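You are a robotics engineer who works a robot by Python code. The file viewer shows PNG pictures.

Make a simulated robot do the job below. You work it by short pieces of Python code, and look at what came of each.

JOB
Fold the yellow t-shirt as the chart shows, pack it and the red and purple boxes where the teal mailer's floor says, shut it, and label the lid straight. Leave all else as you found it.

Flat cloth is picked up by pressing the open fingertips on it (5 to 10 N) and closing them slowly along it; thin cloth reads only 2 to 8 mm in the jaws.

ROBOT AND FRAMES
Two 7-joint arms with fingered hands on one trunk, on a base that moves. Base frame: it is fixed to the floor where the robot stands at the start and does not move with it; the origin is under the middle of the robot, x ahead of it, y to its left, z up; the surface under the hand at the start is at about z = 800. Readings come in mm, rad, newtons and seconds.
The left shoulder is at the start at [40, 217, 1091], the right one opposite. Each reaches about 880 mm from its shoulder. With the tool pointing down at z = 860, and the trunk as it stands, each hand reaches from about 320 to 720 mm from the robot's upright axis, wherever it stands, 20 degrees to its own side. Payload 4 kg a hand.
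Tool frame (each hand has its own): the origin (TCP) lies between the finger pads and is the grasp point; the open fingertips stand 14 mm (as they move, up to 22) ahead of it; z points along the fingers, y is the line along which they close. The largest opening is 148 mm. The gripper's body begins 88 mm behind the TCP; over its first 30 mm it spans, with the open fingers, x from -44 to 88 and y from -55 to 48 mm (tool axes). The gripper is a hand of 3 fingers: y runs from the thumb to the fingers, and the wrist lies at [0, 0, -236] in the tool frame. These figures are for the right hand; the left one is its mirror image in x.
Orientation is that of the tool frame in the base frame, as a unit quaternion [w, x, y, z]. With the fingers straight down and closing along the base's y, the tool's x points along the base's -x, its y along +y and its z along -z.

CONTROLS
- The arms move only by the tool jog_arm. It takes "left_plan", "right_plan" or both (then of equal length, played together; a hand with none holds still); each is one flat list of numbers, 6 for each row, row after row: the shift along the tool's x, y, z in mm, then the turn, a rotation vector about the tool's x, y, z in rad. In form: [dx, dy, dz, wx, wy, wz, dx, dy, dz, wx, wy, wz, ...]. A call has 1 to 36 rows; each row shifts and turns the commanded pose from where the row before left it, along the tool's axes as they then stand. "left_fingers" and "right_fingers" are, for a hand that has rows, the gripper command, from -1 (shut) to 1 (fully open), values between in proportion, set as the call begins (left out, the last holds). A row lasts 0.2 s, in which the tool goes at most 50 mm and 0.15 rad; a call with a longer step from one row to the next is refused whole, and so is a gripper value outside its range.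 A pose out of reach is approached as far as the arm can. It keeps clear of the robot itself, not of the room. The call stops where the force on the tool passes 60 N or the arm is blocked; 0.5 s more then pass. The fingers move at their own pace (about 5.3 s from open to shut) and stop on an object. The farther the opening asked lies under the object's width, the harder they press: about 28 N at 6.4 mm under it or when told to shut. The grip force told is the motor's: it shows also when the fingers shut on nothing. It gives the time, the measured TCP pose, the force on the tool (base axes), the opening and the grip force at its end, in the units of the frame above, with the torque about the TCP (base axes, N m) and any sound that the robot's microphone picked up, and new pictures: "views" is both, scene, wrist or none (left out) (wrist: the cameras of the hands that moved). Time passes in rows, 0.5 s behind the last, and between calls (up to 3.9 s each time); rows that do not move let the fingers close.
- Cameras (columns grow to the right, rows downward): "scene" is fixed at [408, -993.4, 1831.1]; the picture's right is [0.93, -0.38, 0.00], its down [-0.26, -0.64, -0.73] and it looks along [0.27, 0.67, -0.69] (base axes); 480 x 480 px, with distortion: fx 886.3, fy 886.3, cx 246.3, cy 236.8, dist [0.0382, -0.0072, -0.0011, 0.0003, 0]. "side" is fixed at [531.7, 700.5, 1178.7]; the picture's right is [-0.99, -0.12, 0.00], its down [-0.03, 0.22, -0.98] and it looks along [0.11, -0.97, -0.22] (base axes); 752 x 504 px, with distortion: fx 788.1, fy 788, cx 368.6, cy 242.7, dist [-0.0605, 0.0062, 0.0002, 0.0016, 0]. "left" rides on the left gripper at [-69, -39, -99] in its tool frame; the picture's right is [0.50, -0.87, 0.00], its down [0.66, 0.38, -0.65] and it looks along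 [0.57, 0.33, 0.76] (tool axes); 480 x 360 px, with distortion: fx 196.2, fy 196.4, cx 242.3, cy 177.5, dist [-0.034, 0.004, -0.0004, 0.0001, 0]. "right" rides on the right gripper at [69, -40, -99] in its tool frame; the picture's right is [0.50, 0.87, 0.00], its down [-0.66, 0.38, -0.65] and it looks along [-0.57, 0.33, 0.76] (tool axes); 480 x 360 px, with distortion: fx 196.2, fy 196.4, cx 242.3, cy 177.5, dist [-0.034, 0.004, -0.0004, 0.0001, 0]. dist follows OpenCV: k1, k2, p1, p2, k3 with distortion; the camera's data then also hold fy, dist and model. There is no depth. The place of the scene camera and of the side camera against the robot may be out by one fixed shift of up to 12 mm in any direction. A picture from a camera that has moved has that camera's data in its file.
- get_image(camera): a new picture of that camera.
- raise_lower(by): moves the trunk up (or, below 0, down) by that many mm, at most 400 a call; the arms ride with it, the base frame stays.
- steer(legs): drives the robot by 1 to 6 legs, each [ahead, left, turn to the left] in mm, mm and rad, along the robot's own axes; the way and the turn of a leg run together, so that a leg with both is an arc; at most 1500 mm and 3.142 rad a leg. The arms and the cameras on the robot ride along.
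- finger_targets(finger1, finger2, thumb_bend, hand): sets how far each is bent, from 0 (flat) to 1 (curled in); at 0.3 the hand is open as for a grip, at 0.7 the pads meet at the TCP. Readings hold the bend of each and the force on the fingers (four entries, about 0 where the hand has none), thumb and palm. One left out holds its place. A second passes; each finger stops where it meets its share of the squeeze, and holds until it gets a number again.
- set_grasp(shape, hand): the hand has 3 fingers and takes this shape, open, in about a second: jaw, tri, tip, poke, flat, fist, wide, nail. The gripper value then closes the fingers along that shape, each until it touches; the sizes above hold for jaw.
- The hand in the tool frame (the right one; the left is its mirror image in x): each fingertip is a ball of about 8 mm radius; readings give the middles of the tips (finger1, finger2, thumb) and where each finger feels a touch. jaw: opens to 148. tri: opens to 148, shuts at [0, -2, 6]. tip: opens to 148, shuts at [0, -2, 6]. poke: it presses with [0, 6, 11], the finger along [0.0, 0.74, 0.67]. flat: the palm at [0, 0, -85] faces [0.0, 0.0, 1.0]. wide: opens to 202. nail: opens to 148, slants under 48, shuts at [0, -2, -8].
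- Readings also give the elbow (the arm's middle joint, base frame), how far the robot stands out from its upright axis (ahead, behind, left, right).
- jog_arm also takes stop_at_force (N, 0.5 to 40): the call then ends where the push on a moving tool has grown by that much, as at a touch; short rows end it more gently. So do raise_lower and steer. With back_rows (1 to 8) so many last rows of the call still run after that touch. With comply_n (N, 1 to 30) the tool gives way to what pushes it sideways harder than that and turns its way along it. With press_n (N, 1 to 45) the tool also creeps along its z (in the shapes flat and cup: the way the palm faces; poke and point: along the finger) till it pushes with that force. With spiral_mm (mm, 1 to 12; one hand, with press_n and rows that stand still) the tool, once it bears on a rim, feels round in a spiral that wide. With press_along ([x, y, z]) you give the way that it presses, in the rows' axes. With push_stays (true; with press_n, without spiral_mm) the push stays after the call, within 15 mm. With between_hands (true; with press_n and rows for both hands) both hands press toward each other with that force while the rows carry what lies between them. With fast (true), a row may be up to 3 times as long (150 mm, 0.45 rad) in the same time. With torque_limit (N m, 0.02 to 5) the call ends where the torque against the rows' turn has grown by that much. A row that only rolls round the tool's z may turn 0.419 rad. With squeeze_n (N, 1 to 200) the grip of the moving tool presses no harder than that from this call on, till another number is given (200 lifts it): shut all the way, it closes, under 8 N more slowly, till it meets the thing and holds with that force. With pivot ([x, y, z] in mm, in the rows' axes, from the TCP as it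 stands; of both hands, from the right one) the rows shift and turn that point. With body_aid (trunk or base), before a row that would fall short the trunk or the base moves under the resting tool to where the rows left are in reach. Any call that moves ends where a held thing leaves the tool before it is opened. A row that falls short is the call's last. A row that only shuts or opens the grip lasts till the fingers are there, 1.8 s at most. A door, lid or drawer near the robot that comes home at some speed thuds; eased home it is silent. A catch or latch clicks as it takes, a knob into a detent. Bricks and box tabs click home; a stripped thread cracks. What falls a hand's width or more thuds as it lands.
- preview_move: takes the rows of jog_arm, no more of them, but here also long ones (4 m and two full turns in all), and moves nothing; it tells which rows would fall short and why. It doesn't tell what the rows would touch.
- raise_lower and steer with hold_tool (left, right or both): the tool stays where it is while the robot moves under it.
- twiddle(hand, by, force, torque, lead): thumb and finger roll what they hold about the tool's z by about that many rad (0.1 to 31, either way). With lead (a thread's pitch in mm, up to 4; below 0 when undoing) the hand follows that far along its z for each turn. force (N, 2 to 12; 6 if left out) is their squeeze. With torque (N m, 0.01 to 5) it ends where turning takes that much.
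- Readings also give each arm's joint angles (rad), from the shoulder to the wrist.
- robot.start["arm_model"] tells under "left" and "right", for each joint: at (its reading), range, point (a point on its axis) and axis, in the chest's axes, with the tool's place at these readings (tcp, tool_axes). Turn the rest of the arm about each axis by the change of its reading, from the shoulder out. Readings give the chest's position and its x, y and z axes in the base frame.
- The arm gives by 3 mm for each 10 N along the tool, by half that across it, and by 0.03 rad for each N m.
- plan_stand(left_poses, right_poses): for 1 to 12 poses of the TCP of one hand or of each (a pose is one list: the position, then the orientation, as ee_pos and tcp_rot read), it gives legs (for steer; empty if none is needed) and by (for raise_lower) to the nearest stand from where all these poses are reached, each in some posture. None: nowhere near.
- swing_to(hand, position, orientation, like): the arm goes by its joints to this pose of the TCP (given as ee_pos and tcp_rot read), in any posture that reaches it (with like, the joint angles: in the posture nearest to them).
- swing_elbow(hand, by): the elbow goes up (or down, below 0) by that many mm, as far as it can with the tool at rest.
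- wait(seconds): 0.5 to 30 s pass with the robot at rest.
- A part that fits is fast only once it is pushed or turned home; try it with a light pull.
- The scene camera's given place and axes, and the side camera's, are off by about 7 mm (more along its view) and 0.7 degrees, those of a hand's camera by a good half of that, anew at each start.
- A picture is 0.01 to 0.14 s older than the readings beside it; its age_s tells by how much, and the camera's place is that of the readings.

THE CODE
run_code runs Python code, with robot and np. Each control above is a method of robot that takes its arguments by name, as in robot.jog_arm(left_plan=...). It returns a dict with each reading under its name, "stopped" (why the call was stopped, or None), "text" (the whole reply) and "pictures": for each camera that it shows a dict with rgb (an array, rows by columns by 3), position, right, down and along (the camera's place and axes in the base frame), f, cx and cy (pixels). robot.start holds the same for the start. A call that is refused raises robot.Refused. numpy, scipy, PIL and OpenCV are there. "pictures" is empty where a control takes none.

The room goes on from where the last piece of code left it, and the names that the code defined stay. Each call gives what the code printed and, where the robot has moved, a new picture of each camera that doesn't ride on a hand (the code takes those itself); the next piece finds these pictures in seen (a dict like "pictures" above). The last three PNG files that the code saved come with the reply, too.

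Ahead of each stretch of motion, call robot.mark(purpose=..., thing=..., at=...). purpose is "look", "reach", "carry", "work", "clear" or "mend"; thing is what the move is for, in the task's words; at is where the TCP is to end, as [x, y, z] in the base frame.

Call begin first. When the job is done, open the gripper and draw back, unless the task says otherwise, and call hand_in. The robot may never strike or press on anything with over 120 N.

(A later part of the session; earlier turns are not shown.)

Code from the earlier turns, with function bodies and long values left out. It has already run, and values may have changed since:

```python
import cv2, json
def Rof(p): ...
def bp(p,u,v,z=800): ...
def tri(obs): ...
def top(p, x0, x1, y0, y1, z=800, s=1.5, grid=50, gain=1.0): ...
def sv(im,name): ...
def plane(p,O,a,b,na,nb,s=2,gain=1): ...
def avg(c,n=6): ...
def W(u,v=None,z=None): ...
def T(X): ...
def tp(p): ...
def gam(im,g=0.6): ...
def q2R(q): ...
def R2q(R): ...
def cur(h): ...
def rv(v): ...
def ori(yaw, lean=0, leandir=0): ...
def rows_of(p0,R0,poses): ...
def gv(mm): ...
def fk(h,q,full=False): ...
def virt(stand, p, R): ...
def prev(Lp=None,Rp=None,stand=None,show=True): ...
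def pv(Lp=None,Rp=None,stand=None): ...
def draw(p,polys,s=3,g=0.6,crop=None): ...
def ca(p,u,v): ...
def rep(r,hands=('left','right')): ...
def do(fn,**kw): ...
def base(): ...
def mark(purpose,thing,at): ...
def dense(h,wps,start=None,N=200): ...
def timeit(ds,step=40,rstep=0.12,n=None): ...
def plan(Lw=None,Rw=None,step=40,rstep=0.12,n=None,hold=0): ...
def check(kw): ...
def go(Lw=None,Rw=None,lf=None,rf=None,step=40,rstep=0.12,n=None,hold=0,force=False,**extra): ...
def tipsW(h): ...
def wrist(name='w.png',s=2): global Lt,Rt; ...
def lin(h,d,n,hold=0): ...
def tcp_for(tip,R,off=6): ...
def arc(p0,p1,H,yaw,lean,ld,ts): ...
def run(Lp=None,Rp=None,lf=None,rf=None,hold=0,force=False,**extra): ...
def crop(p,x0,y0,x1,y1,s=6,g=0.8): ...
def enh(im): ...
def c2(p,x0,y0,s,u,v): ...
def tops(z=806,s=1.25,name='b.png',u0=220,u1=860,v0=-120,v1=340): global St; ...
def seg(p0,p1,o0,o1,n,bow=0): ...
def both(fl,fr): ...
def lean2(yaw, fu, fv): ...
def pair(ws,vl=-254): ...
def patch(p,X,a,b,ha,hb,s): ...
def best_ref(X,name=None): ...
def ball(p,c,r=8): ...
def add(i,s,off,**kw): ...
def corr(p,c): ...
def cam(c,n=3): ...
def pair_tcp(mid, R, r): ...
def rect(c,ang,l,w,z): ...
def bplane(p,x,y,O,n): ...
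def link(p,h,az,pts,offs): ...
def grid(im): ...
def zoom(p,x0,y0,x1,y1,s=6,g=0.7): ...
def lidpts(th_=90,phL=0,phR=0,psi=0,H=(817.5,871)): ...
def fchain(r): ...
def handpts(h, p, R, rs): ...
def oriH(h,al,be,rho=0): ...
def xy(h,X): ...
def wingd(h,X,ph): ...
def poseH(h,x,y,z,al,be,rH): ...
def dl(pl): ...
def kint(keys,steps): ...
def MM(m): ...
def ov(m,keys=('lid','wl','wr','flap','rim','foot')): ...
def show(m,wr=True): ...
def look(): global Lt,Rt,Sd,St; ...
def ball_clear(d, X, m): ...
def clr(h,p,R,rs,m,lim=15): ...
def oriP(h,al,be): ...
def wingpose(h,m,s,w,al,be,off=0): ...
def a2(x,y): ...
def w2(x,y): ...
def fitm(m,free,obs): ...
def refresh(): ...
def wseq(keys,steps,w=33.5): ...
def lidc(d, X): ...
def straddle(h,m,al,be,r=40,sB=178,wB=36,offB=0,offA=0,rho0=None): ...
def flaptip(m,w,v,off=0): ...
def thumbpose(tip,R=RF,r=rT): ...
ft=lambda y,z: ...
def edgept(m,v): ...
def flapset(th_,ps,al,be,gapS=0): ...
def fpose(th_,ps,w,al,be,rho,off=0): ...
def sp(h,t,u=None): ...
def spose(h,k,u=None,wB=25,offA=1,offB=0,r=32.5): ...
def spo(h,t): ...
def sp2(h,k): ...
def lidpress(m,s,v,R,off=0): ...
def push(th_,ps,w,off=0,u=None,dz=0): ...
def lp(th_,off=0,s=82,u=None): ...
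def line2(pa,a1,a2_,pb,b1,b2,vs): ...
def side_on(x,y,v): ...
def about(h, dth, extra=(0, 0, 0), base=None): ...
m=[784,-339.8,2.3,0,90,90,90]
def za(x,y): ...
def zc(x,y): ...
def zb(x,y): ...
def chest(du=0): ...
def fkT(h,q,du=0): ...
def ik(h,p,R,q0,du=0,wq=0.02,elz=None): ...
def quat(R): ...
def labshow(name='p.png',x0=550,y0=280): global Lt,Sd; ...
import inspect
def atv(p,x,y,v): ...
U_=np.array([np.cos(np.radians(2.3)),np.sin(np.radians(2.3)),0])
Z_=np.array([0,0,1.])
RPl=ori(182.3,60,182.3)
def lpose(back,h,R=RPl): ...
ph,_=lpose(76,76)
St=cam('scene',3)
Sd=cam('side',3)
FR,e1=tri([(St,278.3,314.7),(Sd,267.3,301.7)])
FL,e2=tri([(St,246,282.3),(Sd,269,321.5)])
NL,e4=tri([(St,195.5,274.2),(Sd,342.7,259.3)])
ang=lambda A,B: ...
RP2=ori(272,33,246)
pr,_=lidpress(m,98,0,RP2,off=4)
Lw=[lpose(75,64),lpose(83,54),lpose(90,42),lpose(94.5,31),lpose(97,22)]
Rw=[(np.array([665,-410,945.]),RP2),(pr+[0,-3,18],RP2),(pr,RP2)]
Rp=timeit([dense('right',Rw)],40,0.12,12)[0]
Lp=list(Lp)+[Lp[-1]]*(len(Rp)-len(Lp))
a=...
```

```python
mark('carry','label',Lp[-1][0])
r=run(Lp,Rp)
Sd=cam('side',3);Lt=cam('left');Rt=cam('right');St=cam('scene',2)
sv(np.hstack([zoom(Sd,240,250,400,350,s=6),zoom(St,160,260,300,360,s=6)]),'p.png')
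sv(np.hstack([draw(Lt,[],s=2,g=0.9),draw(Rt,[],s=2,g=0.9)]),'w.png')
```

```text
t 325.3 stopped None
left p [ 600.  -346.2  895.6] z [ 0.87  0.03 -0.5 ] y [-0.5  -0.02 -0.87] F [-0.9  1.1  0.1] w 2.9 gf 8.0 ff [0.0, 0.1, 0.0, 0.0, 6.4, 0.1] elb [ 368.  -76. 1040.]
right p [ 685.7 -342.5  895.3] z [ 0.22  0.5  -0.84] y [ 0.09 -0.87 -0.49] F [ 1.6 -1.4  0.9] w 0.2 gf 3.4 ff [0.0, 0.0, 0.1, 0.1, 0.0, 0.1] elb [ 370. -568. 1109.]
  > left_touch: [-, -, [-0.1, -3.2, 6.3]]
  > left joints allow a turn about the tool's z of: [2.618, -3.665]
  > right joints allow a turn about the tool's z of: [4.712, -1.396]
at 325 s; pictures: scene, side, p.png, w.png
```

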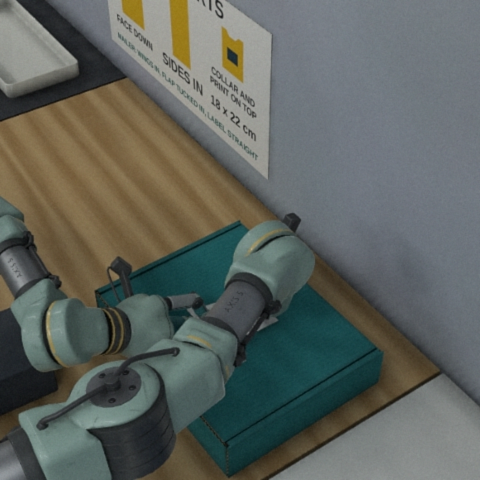

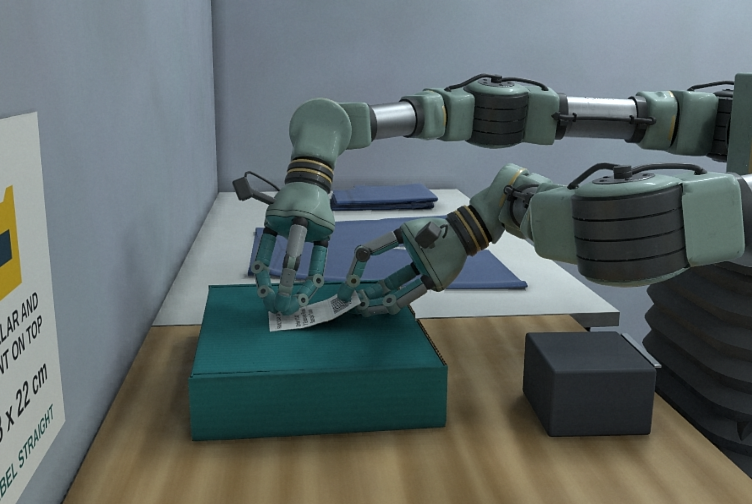

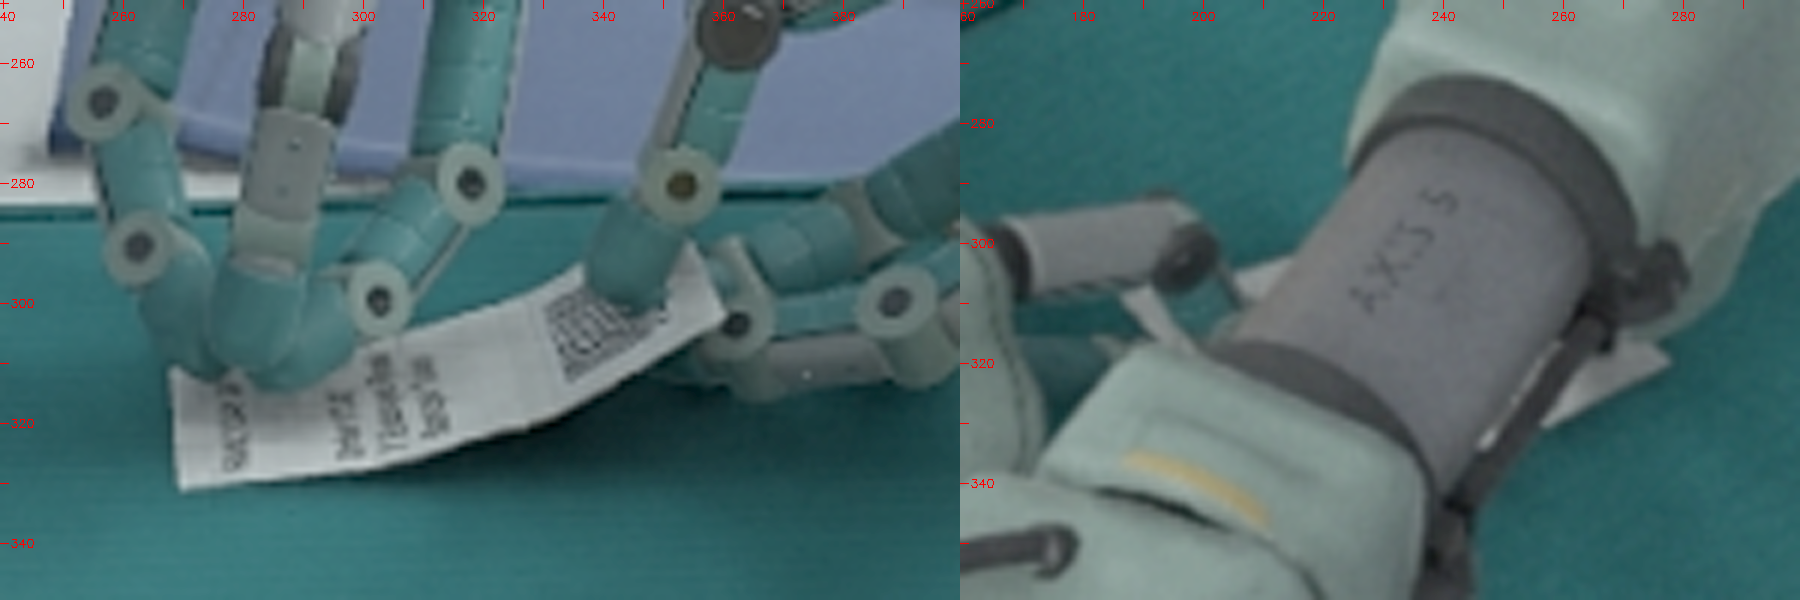

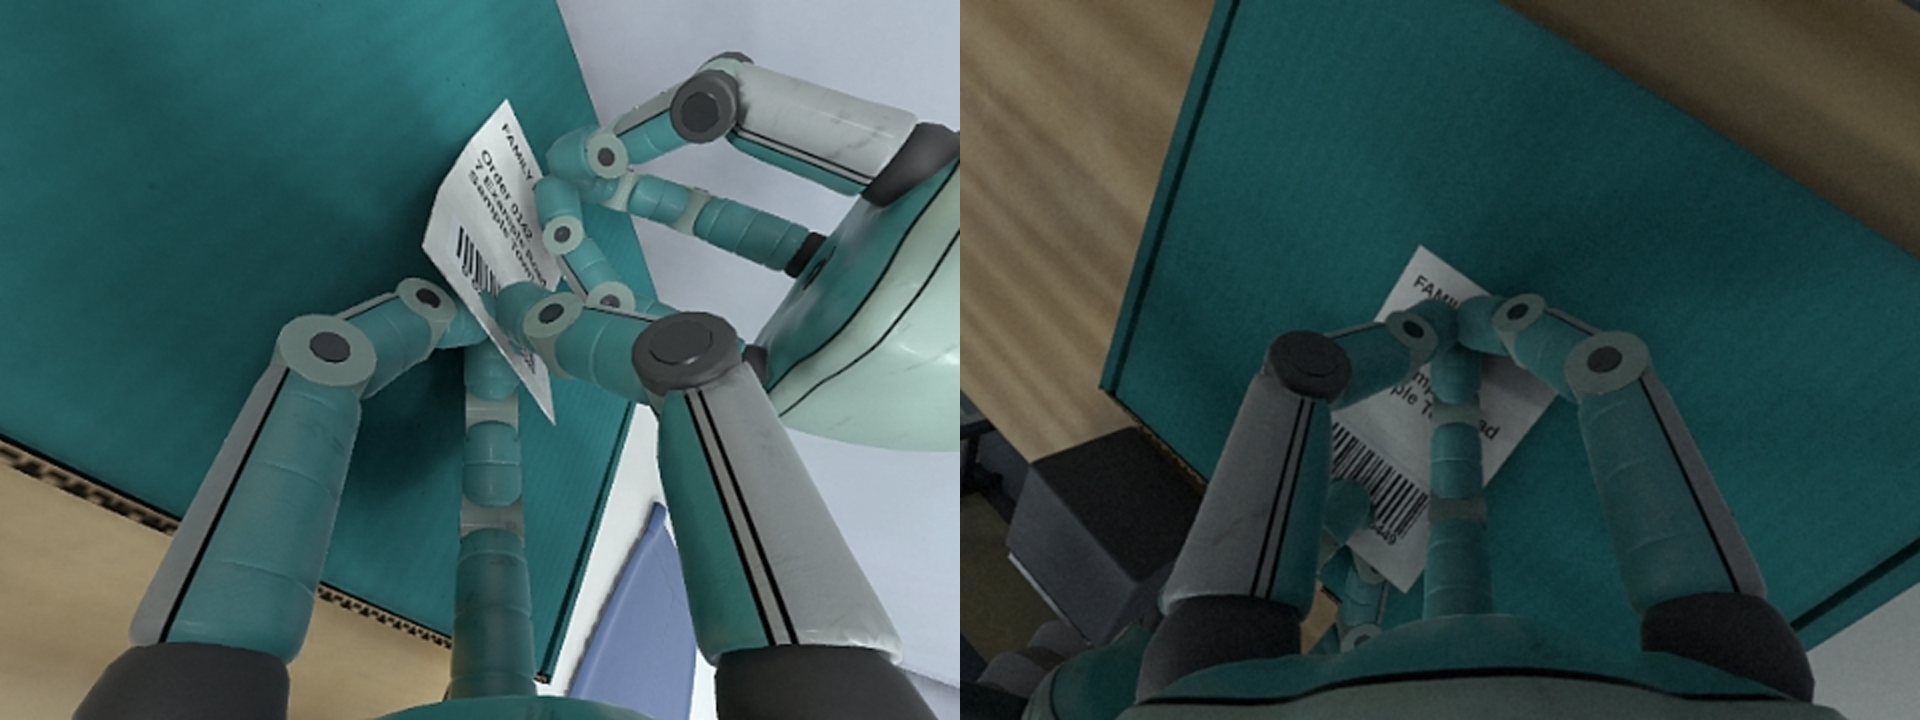

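```python
a=bp(Sd,267.7,310.3,873.5);b=bp(Sd,269.5,331.3,873.5);print(a,b,ang(a,b)-90)
a2=bp(Rt,(1420-960)/2,246/2,873.5);b2=bp(Rt,(1500-960)/2,298/2,873.5);c2=bp(Rt,(1375-960)/2,322/2,873.5);print(a2,b2,c2,ang(b2,a2)-90,ang(c2,a2))
yawl=ang(a,b)-90
if abs(yawl-2.3)<2.5:
    p,R=cur('right')
    mark('work','label',p-[0,0,6])
    r=do('jog_arm',right_plan=[0.]*6*7,press_n=7,press_along=[float(x) for x in R.T@np.array([0,0,-1.])],push_stays=True)
    print(r['text'][:1500])
    Sd=cam('side',3);Lt=cam('left')
    sv(np.hstack([zoom(Sd,240,250,400,370,s=6),draw(Lt,[],s=2,g=0.9)]),'p.png')
```

```text
[ 705.90595579 -381.6940781   873.5       ] [ 700.87229113 -299.83630014  873.5       ] 3.518847509116526
[ 700.35380059 -307.05782293  873.5       ] [ 703.58758491 -343.5630651   873.5       ] [ 664.09746846 -308.44286276  873.5       ] 5.062281636545066 2.1877107507505698
t 327.4 stopped None
left p [ 600.  -346.2  895.6] z [ 0.87  0.03 -0.5 ] y [-0.5  -0.02 -0.87] F [0.2 1.5 0.1] w 2.9 gf 8.3 ff [0.0, 0.0, 0.0, 0.0, 6.3, 0.1] elb [ 368.  -76. 1039.]
right p [ 685.  -343.1  886. ] z [ 0.22  0.5  -0.84] y [ 0.09 -0.87 -0.49] F [-0.2 -1.6  6.9] w 1.1 gf 3.4 ff [0.1, 11.2, 0.1, 0.0, 0.0, 0.1] elb [ 371. -569. 1103.]
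  > left_mean force: [-0.57, 1.2, 0.08]
  > left_touch: [-, -, [-0.1, -2.8, 6.1]]
  > right_mean force: [0.77, -1.06, 3.53]
  > right_still pressing with: 7
  > right_touch: [-, [-4.9, 4.8, 9.7], -]
  > right joints allow a turn about the tool's z of: [4.712, -1.396]
time_s: 327.4
left_ee_pos: [658.9, -213.9, 895.6]
left_tcp_rot: [-0.395, 0.683, -0.531, 0.309]
left_contact_force: [-0.1, 1.5, 0.1]
left_mean force: [-0.57, 1.2, 0.08]
left_ft_torque: [-0.02, -0.03, -0.23]
left_grip_width: 2.9
left_grip_force: 8.3
left_shape: jaw
left_bend: [0.71, 0.71, 0.69]
left_finger forces: [0.0, 0.0, 0.0, 0.0, 6.3, 0.1]
left_fingertips: [[-6.0, 2.6, 5.1], [6.6, 3.7, 5.2], [0.6, -9.8, 5.6]]
left_touch: [-, -, [-0.1, -2.8, 6.1]]
left_joint angles: [1.435, 0.147, -1.644, 1.733, 1.002, -1.939, -0.846]
left_elbow: [376.0, 2.0, 1039.0]
right_ee_pos: [741.4, -193.2, 886.0]
right_tcp_rot: [-0.27, 0.951, 0.116, 0.091]
right_contact_force: [0.1, -1.6, 6.9]
right_mean force: [0.77, -1.06, 3.53]
right_still pressing with: 7
right_ft_torque: [-0.03, 0.25, 0.18]
right_grip_width: 1.1
right_grip_force: 3.4
right_shape: jaw
right_bend: [0.7, 0.71, 0.69]
right_finger forces: [0.1, 11.2, 0.1, 0.0, 0.0, 0.1]
right_fingertips: [[6.7, 4.9, 6.5], [-5.7, 2.9, 5.4], [0.6, -7.3, 6.1]]
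right_touch: [-, [-4.9, 4.8, 9.7], -]
right_joint angles: [1.618, 0.176, -1.754, 0.689, -1.356, 1.234, -1.564]
right_elbow: [481.0, -479.0, 1103.0]
right joints allow a turn about the tool's z of: [4.712, -1.396]
trunk travel left (down, up): [-261.0, 245.0]
robot x, y, heading: [32.4, -316.1, 0.213]
stands out: [780.0, 280.0, 290.0, 320.0]
chest position: [37.7, -315.7, 1090.1]
chest axes: [[0.9782, 0.2075, -0.0046], [-0.2075, 0.9782, 0.0005], [0.0046, 0.0005, 1.0]]
at 327 s; pictures: scene, side, p.png
```

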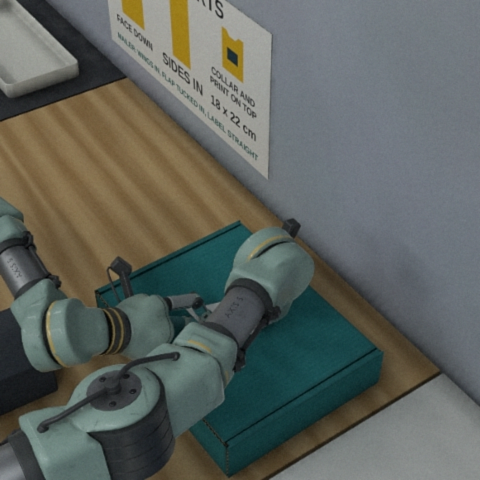

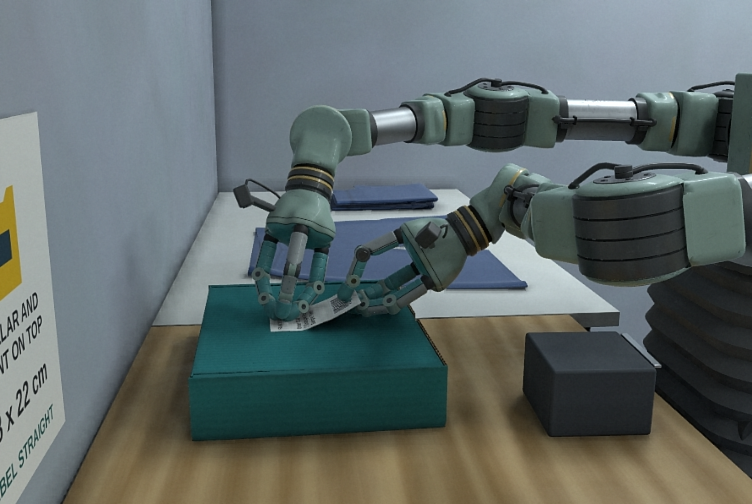

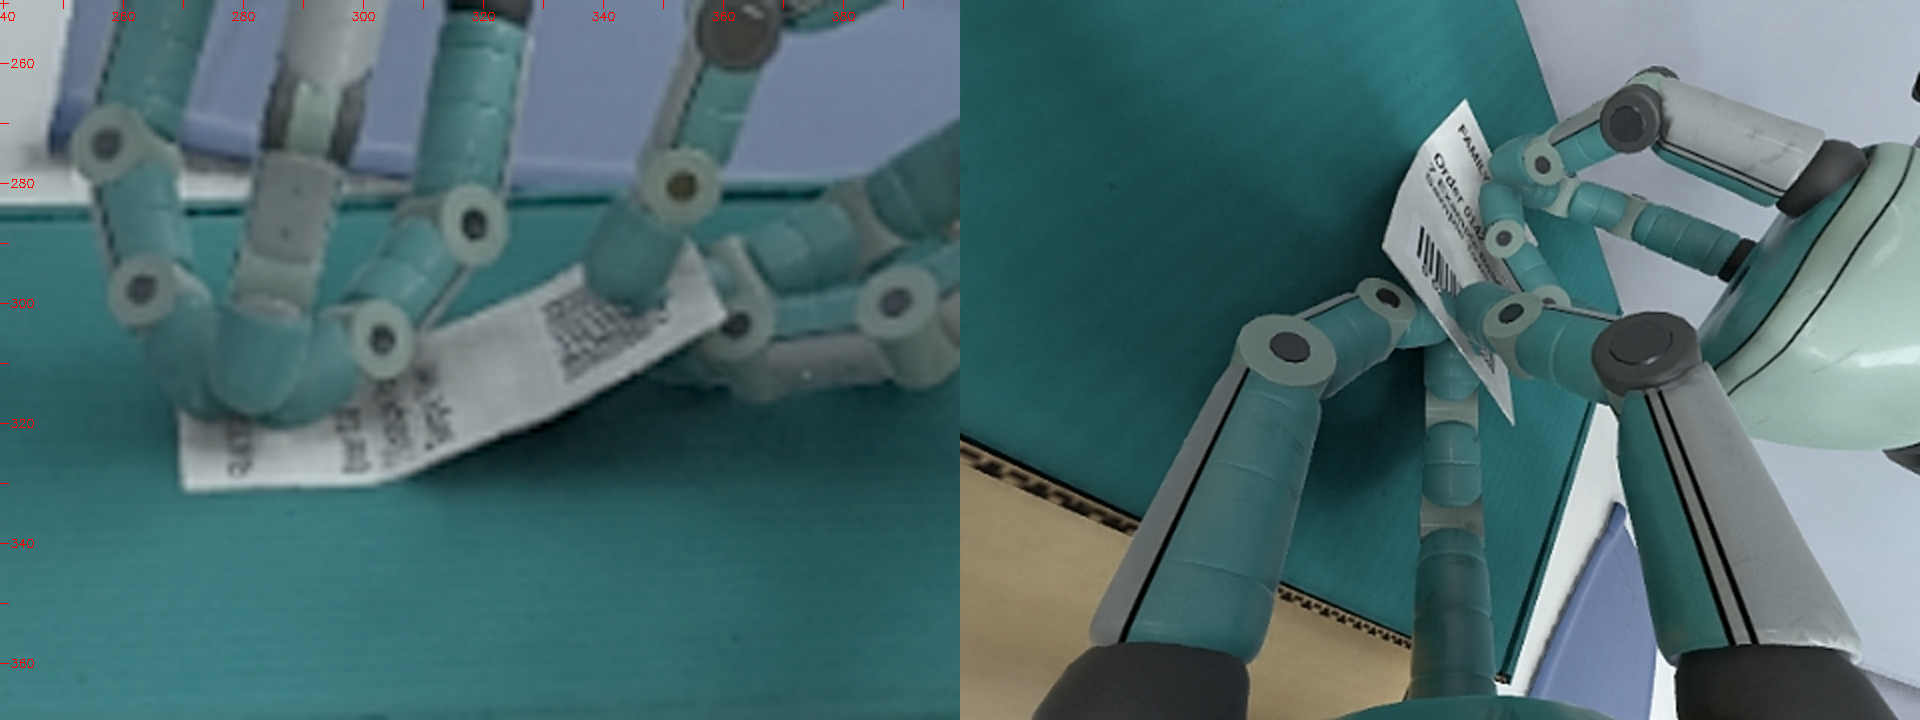

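```python
p,R=cur('left')
pe=np.array([500,-270,975.])
mark('clear','label',pe)
Lw=[(p-U_*14+Z_*1,R),(p-U_*36+Z_*5,R),(p-U_*66+Z_*30+[0,12,0],R),(pe,R)]
Lp=[(p,R)]*3+list(timeit([dense('left',Lw)],22,0.12,11)[0])
for a,_ in Lp: print(a.round(1),end=' ')
r=run(Lp,None,lf=18)
Sd=cam('side',3);Rt=cam('right')
sv(np.hstack([zoom(Sd,240,250,400,370,s=6),draw(Rt,[],s=2,g=1.4)]),'p.png')
```

```text
[ 600.  -346.2  895.6] [ 600.  -346.2  895.6] [ 600.  -346.2  895.6] [ 593.7 -346.5  895.9] [ 579.4 -347.1  897.4] [ 561.8 -347.6  901.4] [ 547.7 -343.7  911.8] [ 535.7 -337.8  924. ] [ 525.8 -328.   935.3] [ 518.5 -314.9  945.4] [ 512.2 -300.9  954.9] [ 506.4 -286.6  964.3] [ 501.9 -275.1  971.7] [ 500. -270.  975.] t 332.5 stopped None
left p [ 500.  -270.8  974.9] z [ 0.87  0.03 -0.5 ] y [-0.5  -0.02 -0.87] F [-0.8  1.4  0.2] w 18.6 gf 0.1 ff [0.0, 0.1, 0.0, 0.0, 0.0, 0.0] elb [ 361.   -8. 1102.]
right p [ 685.4 -342.9  885.2] z [ 0.22  0.5  -0.84] y [ 0.09 -0.87 -0.49] F [ 0.3 -1.4  6.8] w 4.3 gf 2.8 ff [0.0, 8.0, 0.0, 0.1, 0.0, 0.0] elb [ 371. -568. 1102.]
  > right_still pressing with: 7
  > right_touch: [-, [-6.2, 6.4, 7.0], -]
  > left joints allow a turn about the tool's z of: [2.618, -3.316]
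at 333 s; pictures: scene, side, p.png
```

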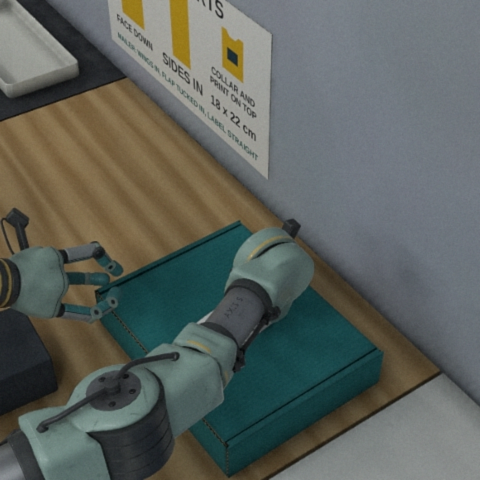

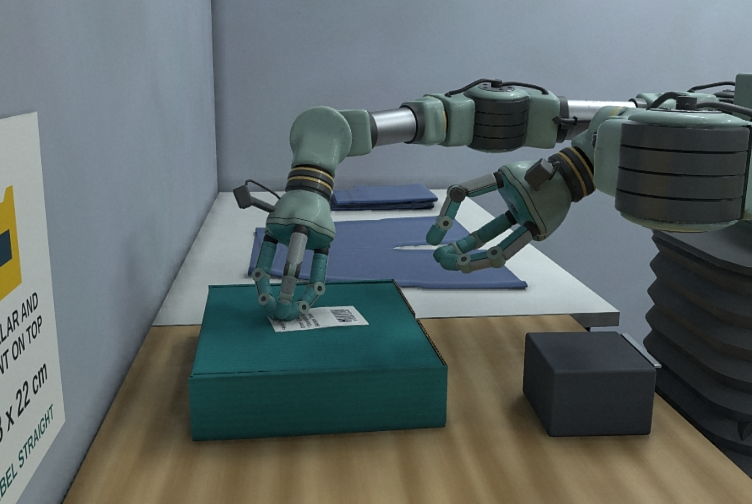

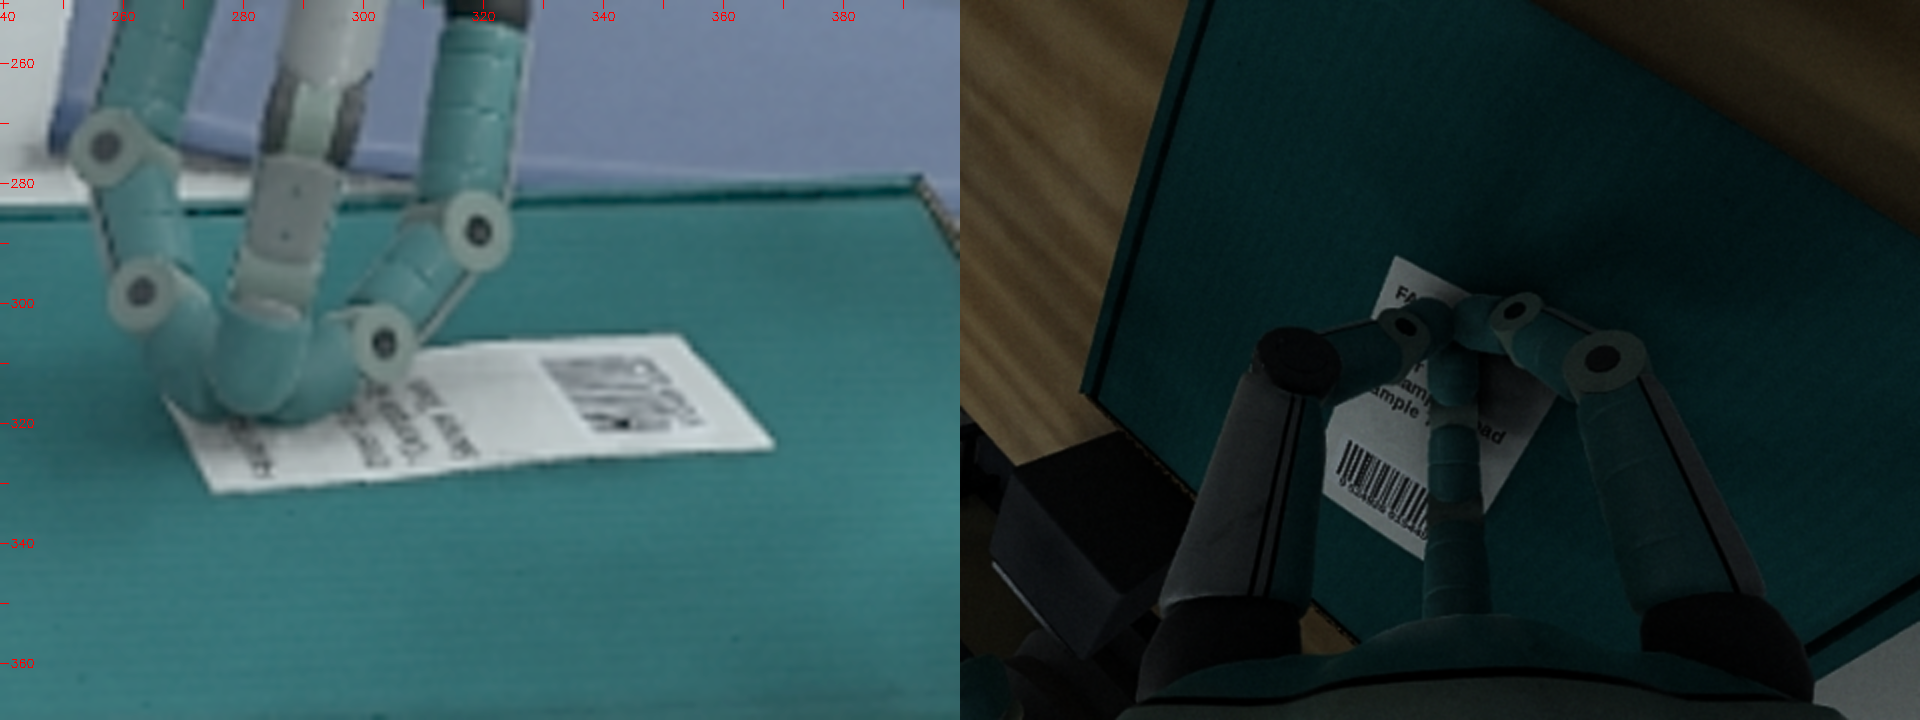

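```python
Sd=cam('side',4);Rt=cam('right',4);Lt=cam('left',2);St=cam('scene',2)
FLc=bp(Sd,275,332,873.5);NLc=bp(Sd,368.7,324.3,873.5);NRc=bp(Sd,353,305.2,873.5)
print(FLc,NLc,NRc,ang(NLc,FLc),ang(NRc,NLc)-90,np.linalg.norm(FLc-NLc),np.linalg.norm(NRc-NLc))
a2=bp(Rt,(1396-960)/2,256/2,873.5);c2=bp(Rt,(1322-960)/2,493/2,873.5);d2=bp(Rt,(1424-960)/2,560/2,873.5);e2=bp(Rt,(1552-960)/2,404/2,873.5);f2=bp(Rt,(1485-960)/2,514/2,873.5)
print(a2,c2,d2,e2,f2,ang(f2,e2))
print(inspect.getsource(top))
sv(np.hstack([top(Rt,500,800,-520,-170,873.5,2,2.0),top(Sd,500,800,-520,-170,873.5,2,1.1),top(Lt,500,800,-520,-170,873.5,2,1.1)]),'p.png')
```

```text
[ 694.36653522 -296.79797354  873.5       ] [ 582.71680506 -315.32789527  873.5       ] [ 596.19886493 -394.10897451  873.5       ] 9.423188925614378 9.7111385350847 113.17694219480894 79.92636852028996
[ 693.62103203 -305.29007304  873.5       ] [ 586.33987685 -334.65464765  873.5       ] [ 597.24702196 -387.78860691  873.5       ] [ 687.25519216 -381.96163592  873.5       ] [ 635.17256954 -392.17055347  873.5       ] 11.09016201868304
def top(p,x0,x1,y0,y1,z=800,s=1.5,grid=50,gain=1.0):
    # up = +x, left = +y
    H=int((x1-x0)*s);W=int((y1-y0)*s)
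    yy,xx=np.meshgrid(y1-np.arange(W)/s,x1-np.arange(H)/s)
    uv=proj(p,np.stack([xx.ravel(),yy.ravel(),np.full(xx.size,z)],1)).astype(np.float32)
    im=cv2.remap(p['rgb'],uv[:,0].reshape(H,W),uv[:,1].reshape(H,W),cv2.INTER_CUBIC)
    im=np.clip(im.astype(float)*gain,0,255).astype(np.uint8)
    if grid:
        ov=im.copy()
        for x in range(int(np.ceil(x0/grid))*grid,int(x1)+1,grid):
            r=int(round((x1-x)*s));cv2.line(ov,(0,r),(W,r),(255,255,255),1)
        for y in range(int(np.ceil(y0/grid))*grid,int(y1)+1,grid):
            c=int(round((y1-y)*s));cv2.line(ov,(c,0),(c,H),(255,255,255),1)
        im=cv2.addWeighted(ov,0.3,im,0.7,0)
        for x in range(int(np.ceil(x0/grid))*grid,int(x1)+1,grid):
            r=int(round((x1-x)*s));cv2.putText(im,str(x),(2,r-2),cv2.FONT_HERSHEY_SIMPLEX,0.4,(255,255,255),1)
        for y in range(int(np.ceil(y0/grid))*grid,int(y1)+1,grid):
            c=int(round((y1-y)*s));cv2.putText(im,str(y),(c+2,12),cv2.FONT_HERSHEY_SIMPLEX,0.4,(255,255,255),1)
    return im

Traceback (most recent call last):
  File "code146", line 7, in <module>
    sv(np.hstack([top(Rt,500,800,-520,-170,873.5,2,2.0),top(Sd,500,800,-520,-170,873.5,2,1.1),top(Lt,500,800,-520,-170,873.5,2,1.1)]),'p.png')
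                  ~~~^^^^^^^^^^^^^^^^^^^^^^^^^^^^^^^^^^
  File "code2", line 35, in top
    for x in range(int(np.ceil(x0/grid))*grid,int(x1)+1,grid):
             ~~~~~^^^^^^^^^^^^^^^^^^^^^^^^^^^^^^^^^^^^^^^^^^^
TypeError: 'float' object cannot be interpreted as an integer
at 333 s; pictures: none, as the robot has not moved
```

```python
sv(np.hstack([top(Rt,500,800,-520,-170,873.5,1.8,gain=2.0),top(Sd,500,800,-520,-170,873.5,1.8,gain=1.1),top(Lt,500,800,-520,-170,873.5,1.8,gain=1.1)]),'p.png')
sv(np.hstack([draw(Lt,[],s=2,g=0.9),draw(Rt,[],s=2,g=0.6)]),'w.png')
print(tipsW('right'))
```

```text
[[ 693.63355273 -342.8242315   880.13426249]
 [ 680.74758228 -343.89856053  879.19214638]
 [ 685.02888951 -332.79129332  885.04953689]]
at 333 s; pictures: p.png, w.png
```

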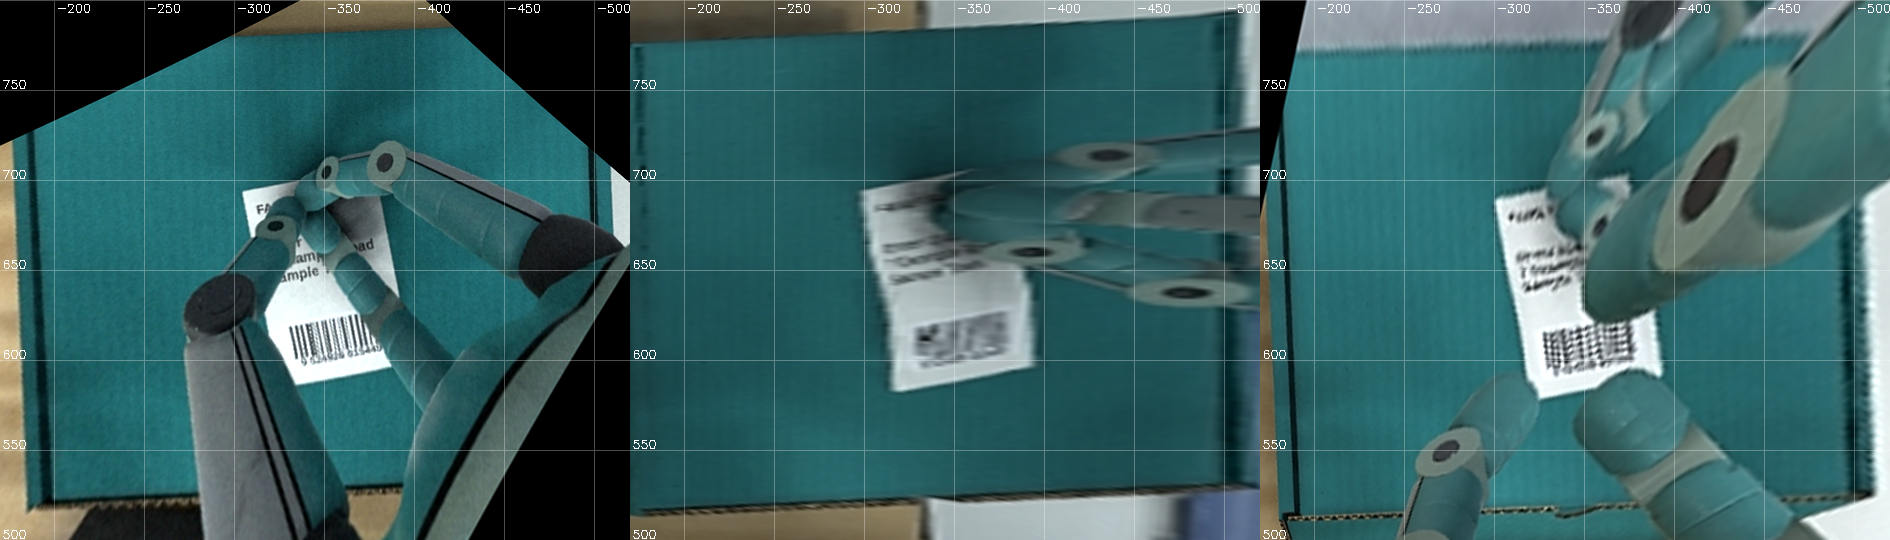

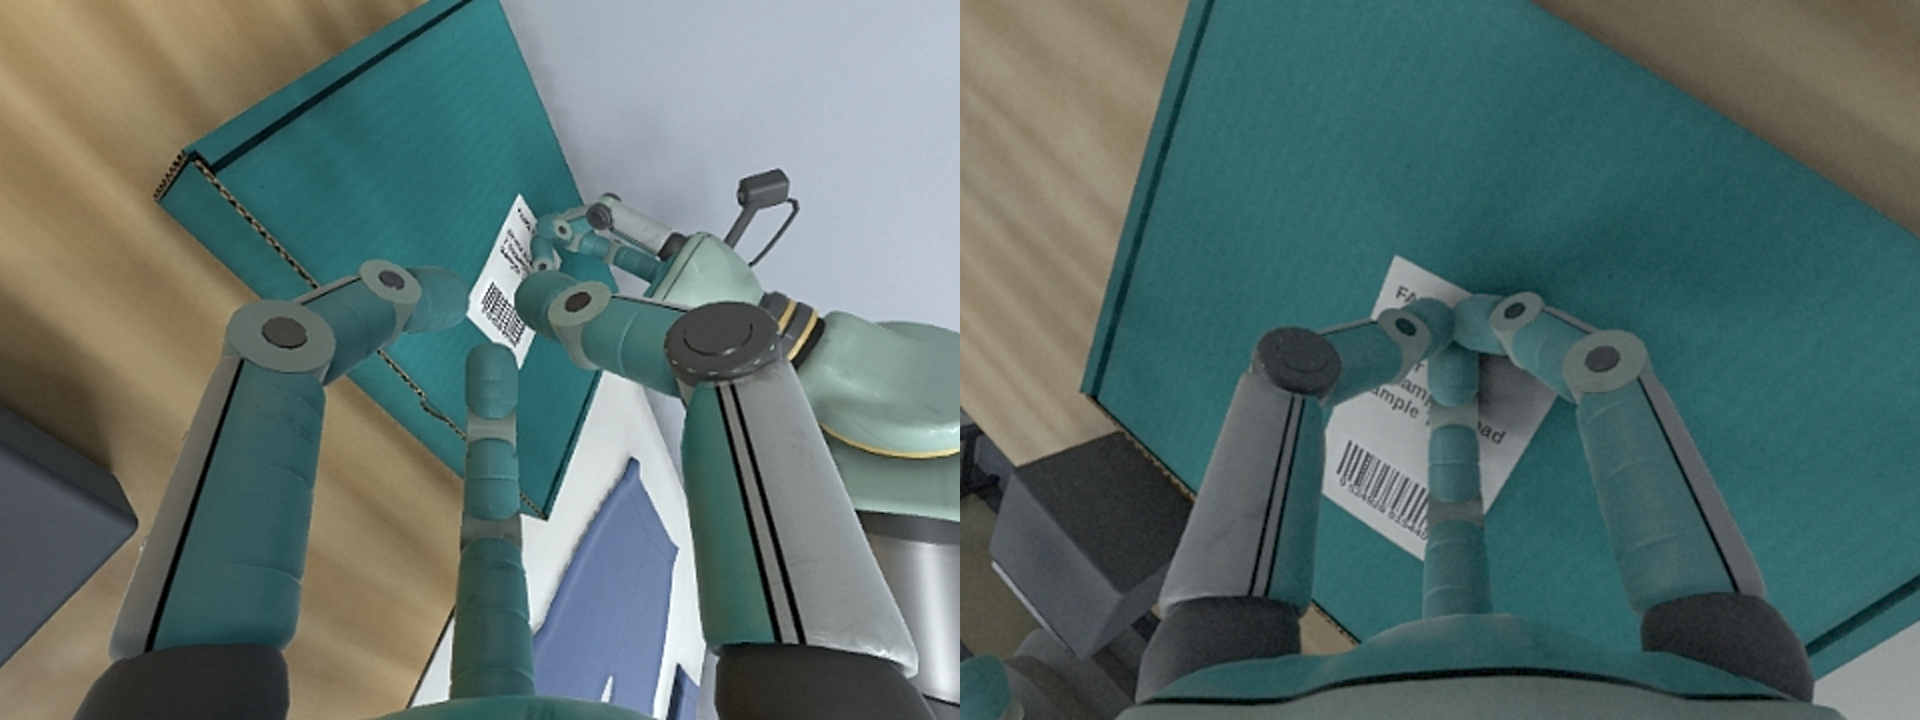

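```python
Rt0,Sd0,Lt0=Rt,Sd,Lt
r=do('wait',seconds=1.0)
print(r['right_fingertips'],r['right_ft_torque'],r['right_mean force'])
Sd=cam('side',4);Rt=cam('right',4);Lt=cam('left',4)
def dif(a,b): return np.clip(128+3*(a['rgb'].astype(float)-b['rgb'].astype(float)),0,255).astype(np.uint8)
A=dict(Sd);A['rgb']=dif(Sd,Sd0);B=dict(Rt);B['rgb']=dif(Rt,Rt0)
sv(np.vstack([np.hstack([zoom(Sd,255,295,385,345,s=7),zoom(A,255,295,385,345,s=7)])]),'p.png')
sv(np.hstack([zoom(Rt,160,110,320,300,s=4,g=0.7),zoom(B,160,110,320,300,s=4),zoom(Lt,220,90,300,185,s=8)]),'w.png')
```

```text
t 333.5 stopped None
left p [ 499.7 -271.1  974.6] z [ 0.87  0.03 -0.5 ] y [-0.5  -0.02 -0.87] F [-0.8  1.   0. ] w 18.6 gf 0.1 ff [0.1, 0.1, 0.0, 0.1, 0.0, 0.0] elb [ 361.   -8. 1101.]
right p [ 685.1 -343.1  885.3] z [ 0.22  0.5  -0.84] y [ 0.09 -0.87 -0.49] F [ 0.2 -2.   7. ] w 3.7 gf 3.3 ff [0.1, 9.8, 0.0, 0.0, 0.1, 0.1] elb [ 371. -568. 1102.]
  > left_mean force: [-1.15, 1.14, 0.13]
  > right_mean force: [0.65, -1.62, 7.13]
  > right_still pressing with: 7
  > right_touch: [-, [-6.2, 6.3, 8.3], -]
[[6.8, 3.2, 6.1], [-5.7, 3.1, 4.8], [-0.7, -8.7, 5.1]] [0.04, 0.25, 0.2] [0.65, -1.62, 7.13]
at 334 s; pictures: scene, side, p.png, w.png
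```

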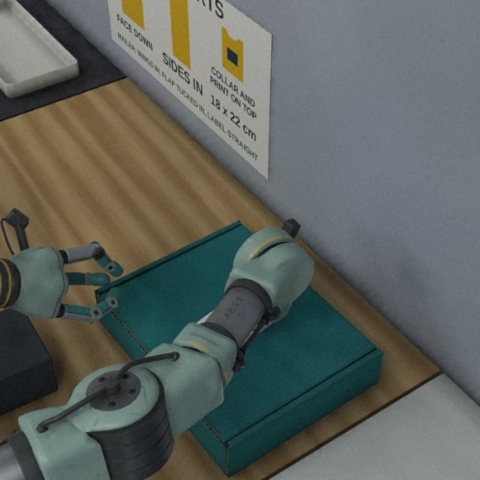

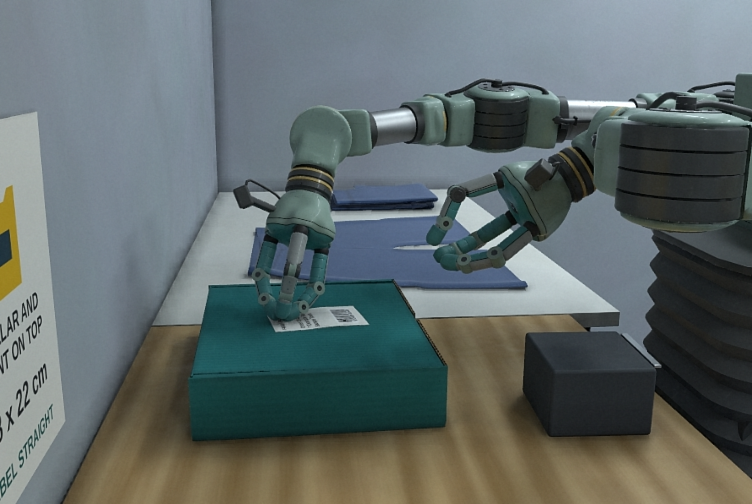

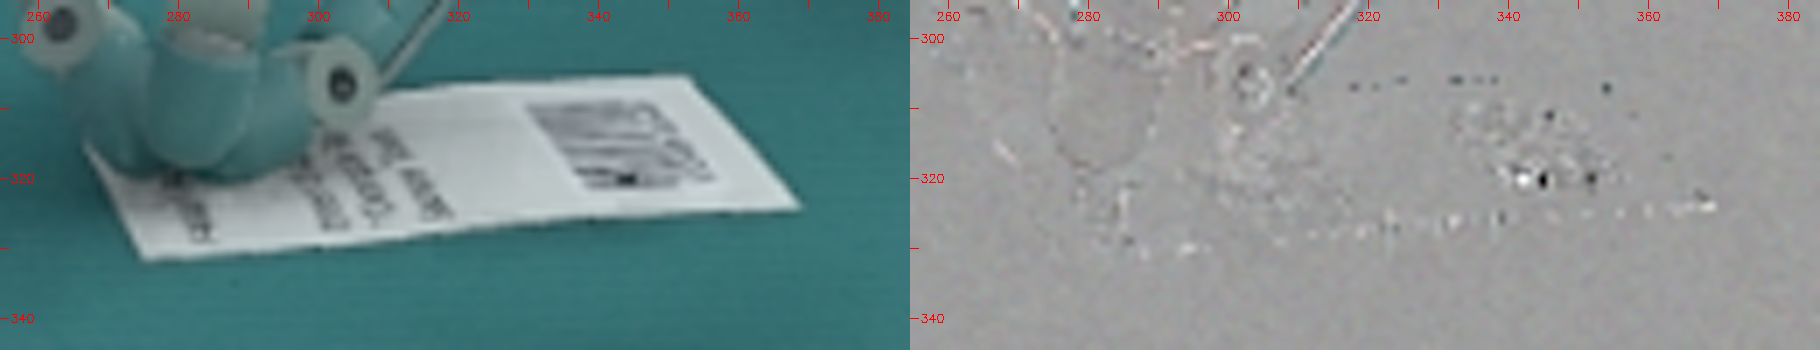

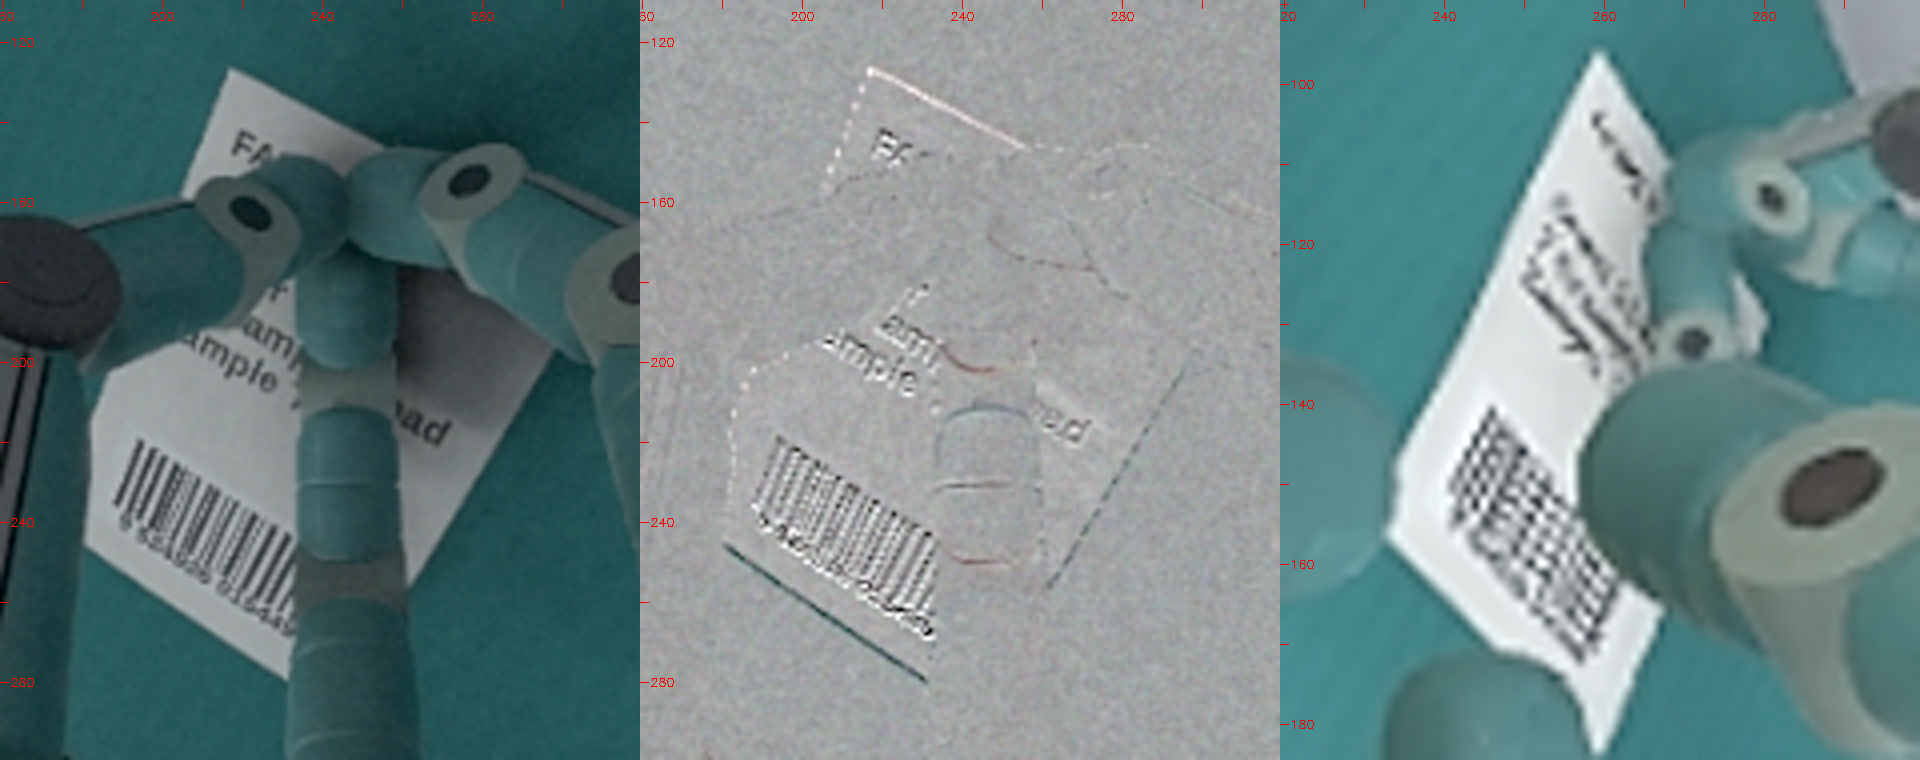

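```python
A=dict(Sd);A['rgb']=np.clip(128+6*(Sd['rgb'].astype(float)-Sd0['rgb'].astype(float)),0,255).astype(np.uint8)
sv(zoom(A,180,270,460,450,s=6),'p.png')
def shift(a,b,mask):
    ga=cv2.GaussianBlur(a['rgb'].astype(np.float32).mean(2),(0,0),1.0);gb=cv2.GaussianBlur(b['rgb'].astype(np.float32).mean(2),(0,0),1.0)
    gy,gx=np.gradient((ga+gb)/2);M=np.c_[gx[mask],gy[mask],ga[mask],np.ones(mask.sum())]
    return np.linalg.lstsq(M,-(gb-ga)[mask],rcond=None)[0][:2].round(3)
def box(p,x0,y0,x1,y1):
    mk=np.zeros(p['rgb'].shape[:2],bool);mk[y0:y1,x0:x1]=1;return mk
print('side tab',shift(Sd0,Sd,box(Sd,335,300,375,330)),'far',shift(Sd0,Sd,box(Sd,265,322,300,336)),'lid front',shift(Sd0,Sd,box(Sd,385,275,452,372)),'lid back',shift(Sd0,Sd,box(Sd,185,280,240,380)))
print('right far',shift(Rt0,Rt,box(Rt,205,120,245,146)),'tab',shift(Rt0,Rt,box(Rt,186,215,230,280)),'lid left',shift(Rt0,Rt,box(Rt,55,10,130,225)))
```

```text
side tab [0.04 0.03] far [0.009 0.031] lid front [-0.002 -0.003] lid back [-0.007  0.005]
right far [ 0.037 -0.455] tab [ 0.046 -0.499] lid left [ 0.039 -0.364]
at 334 s; pictures: p.png
```

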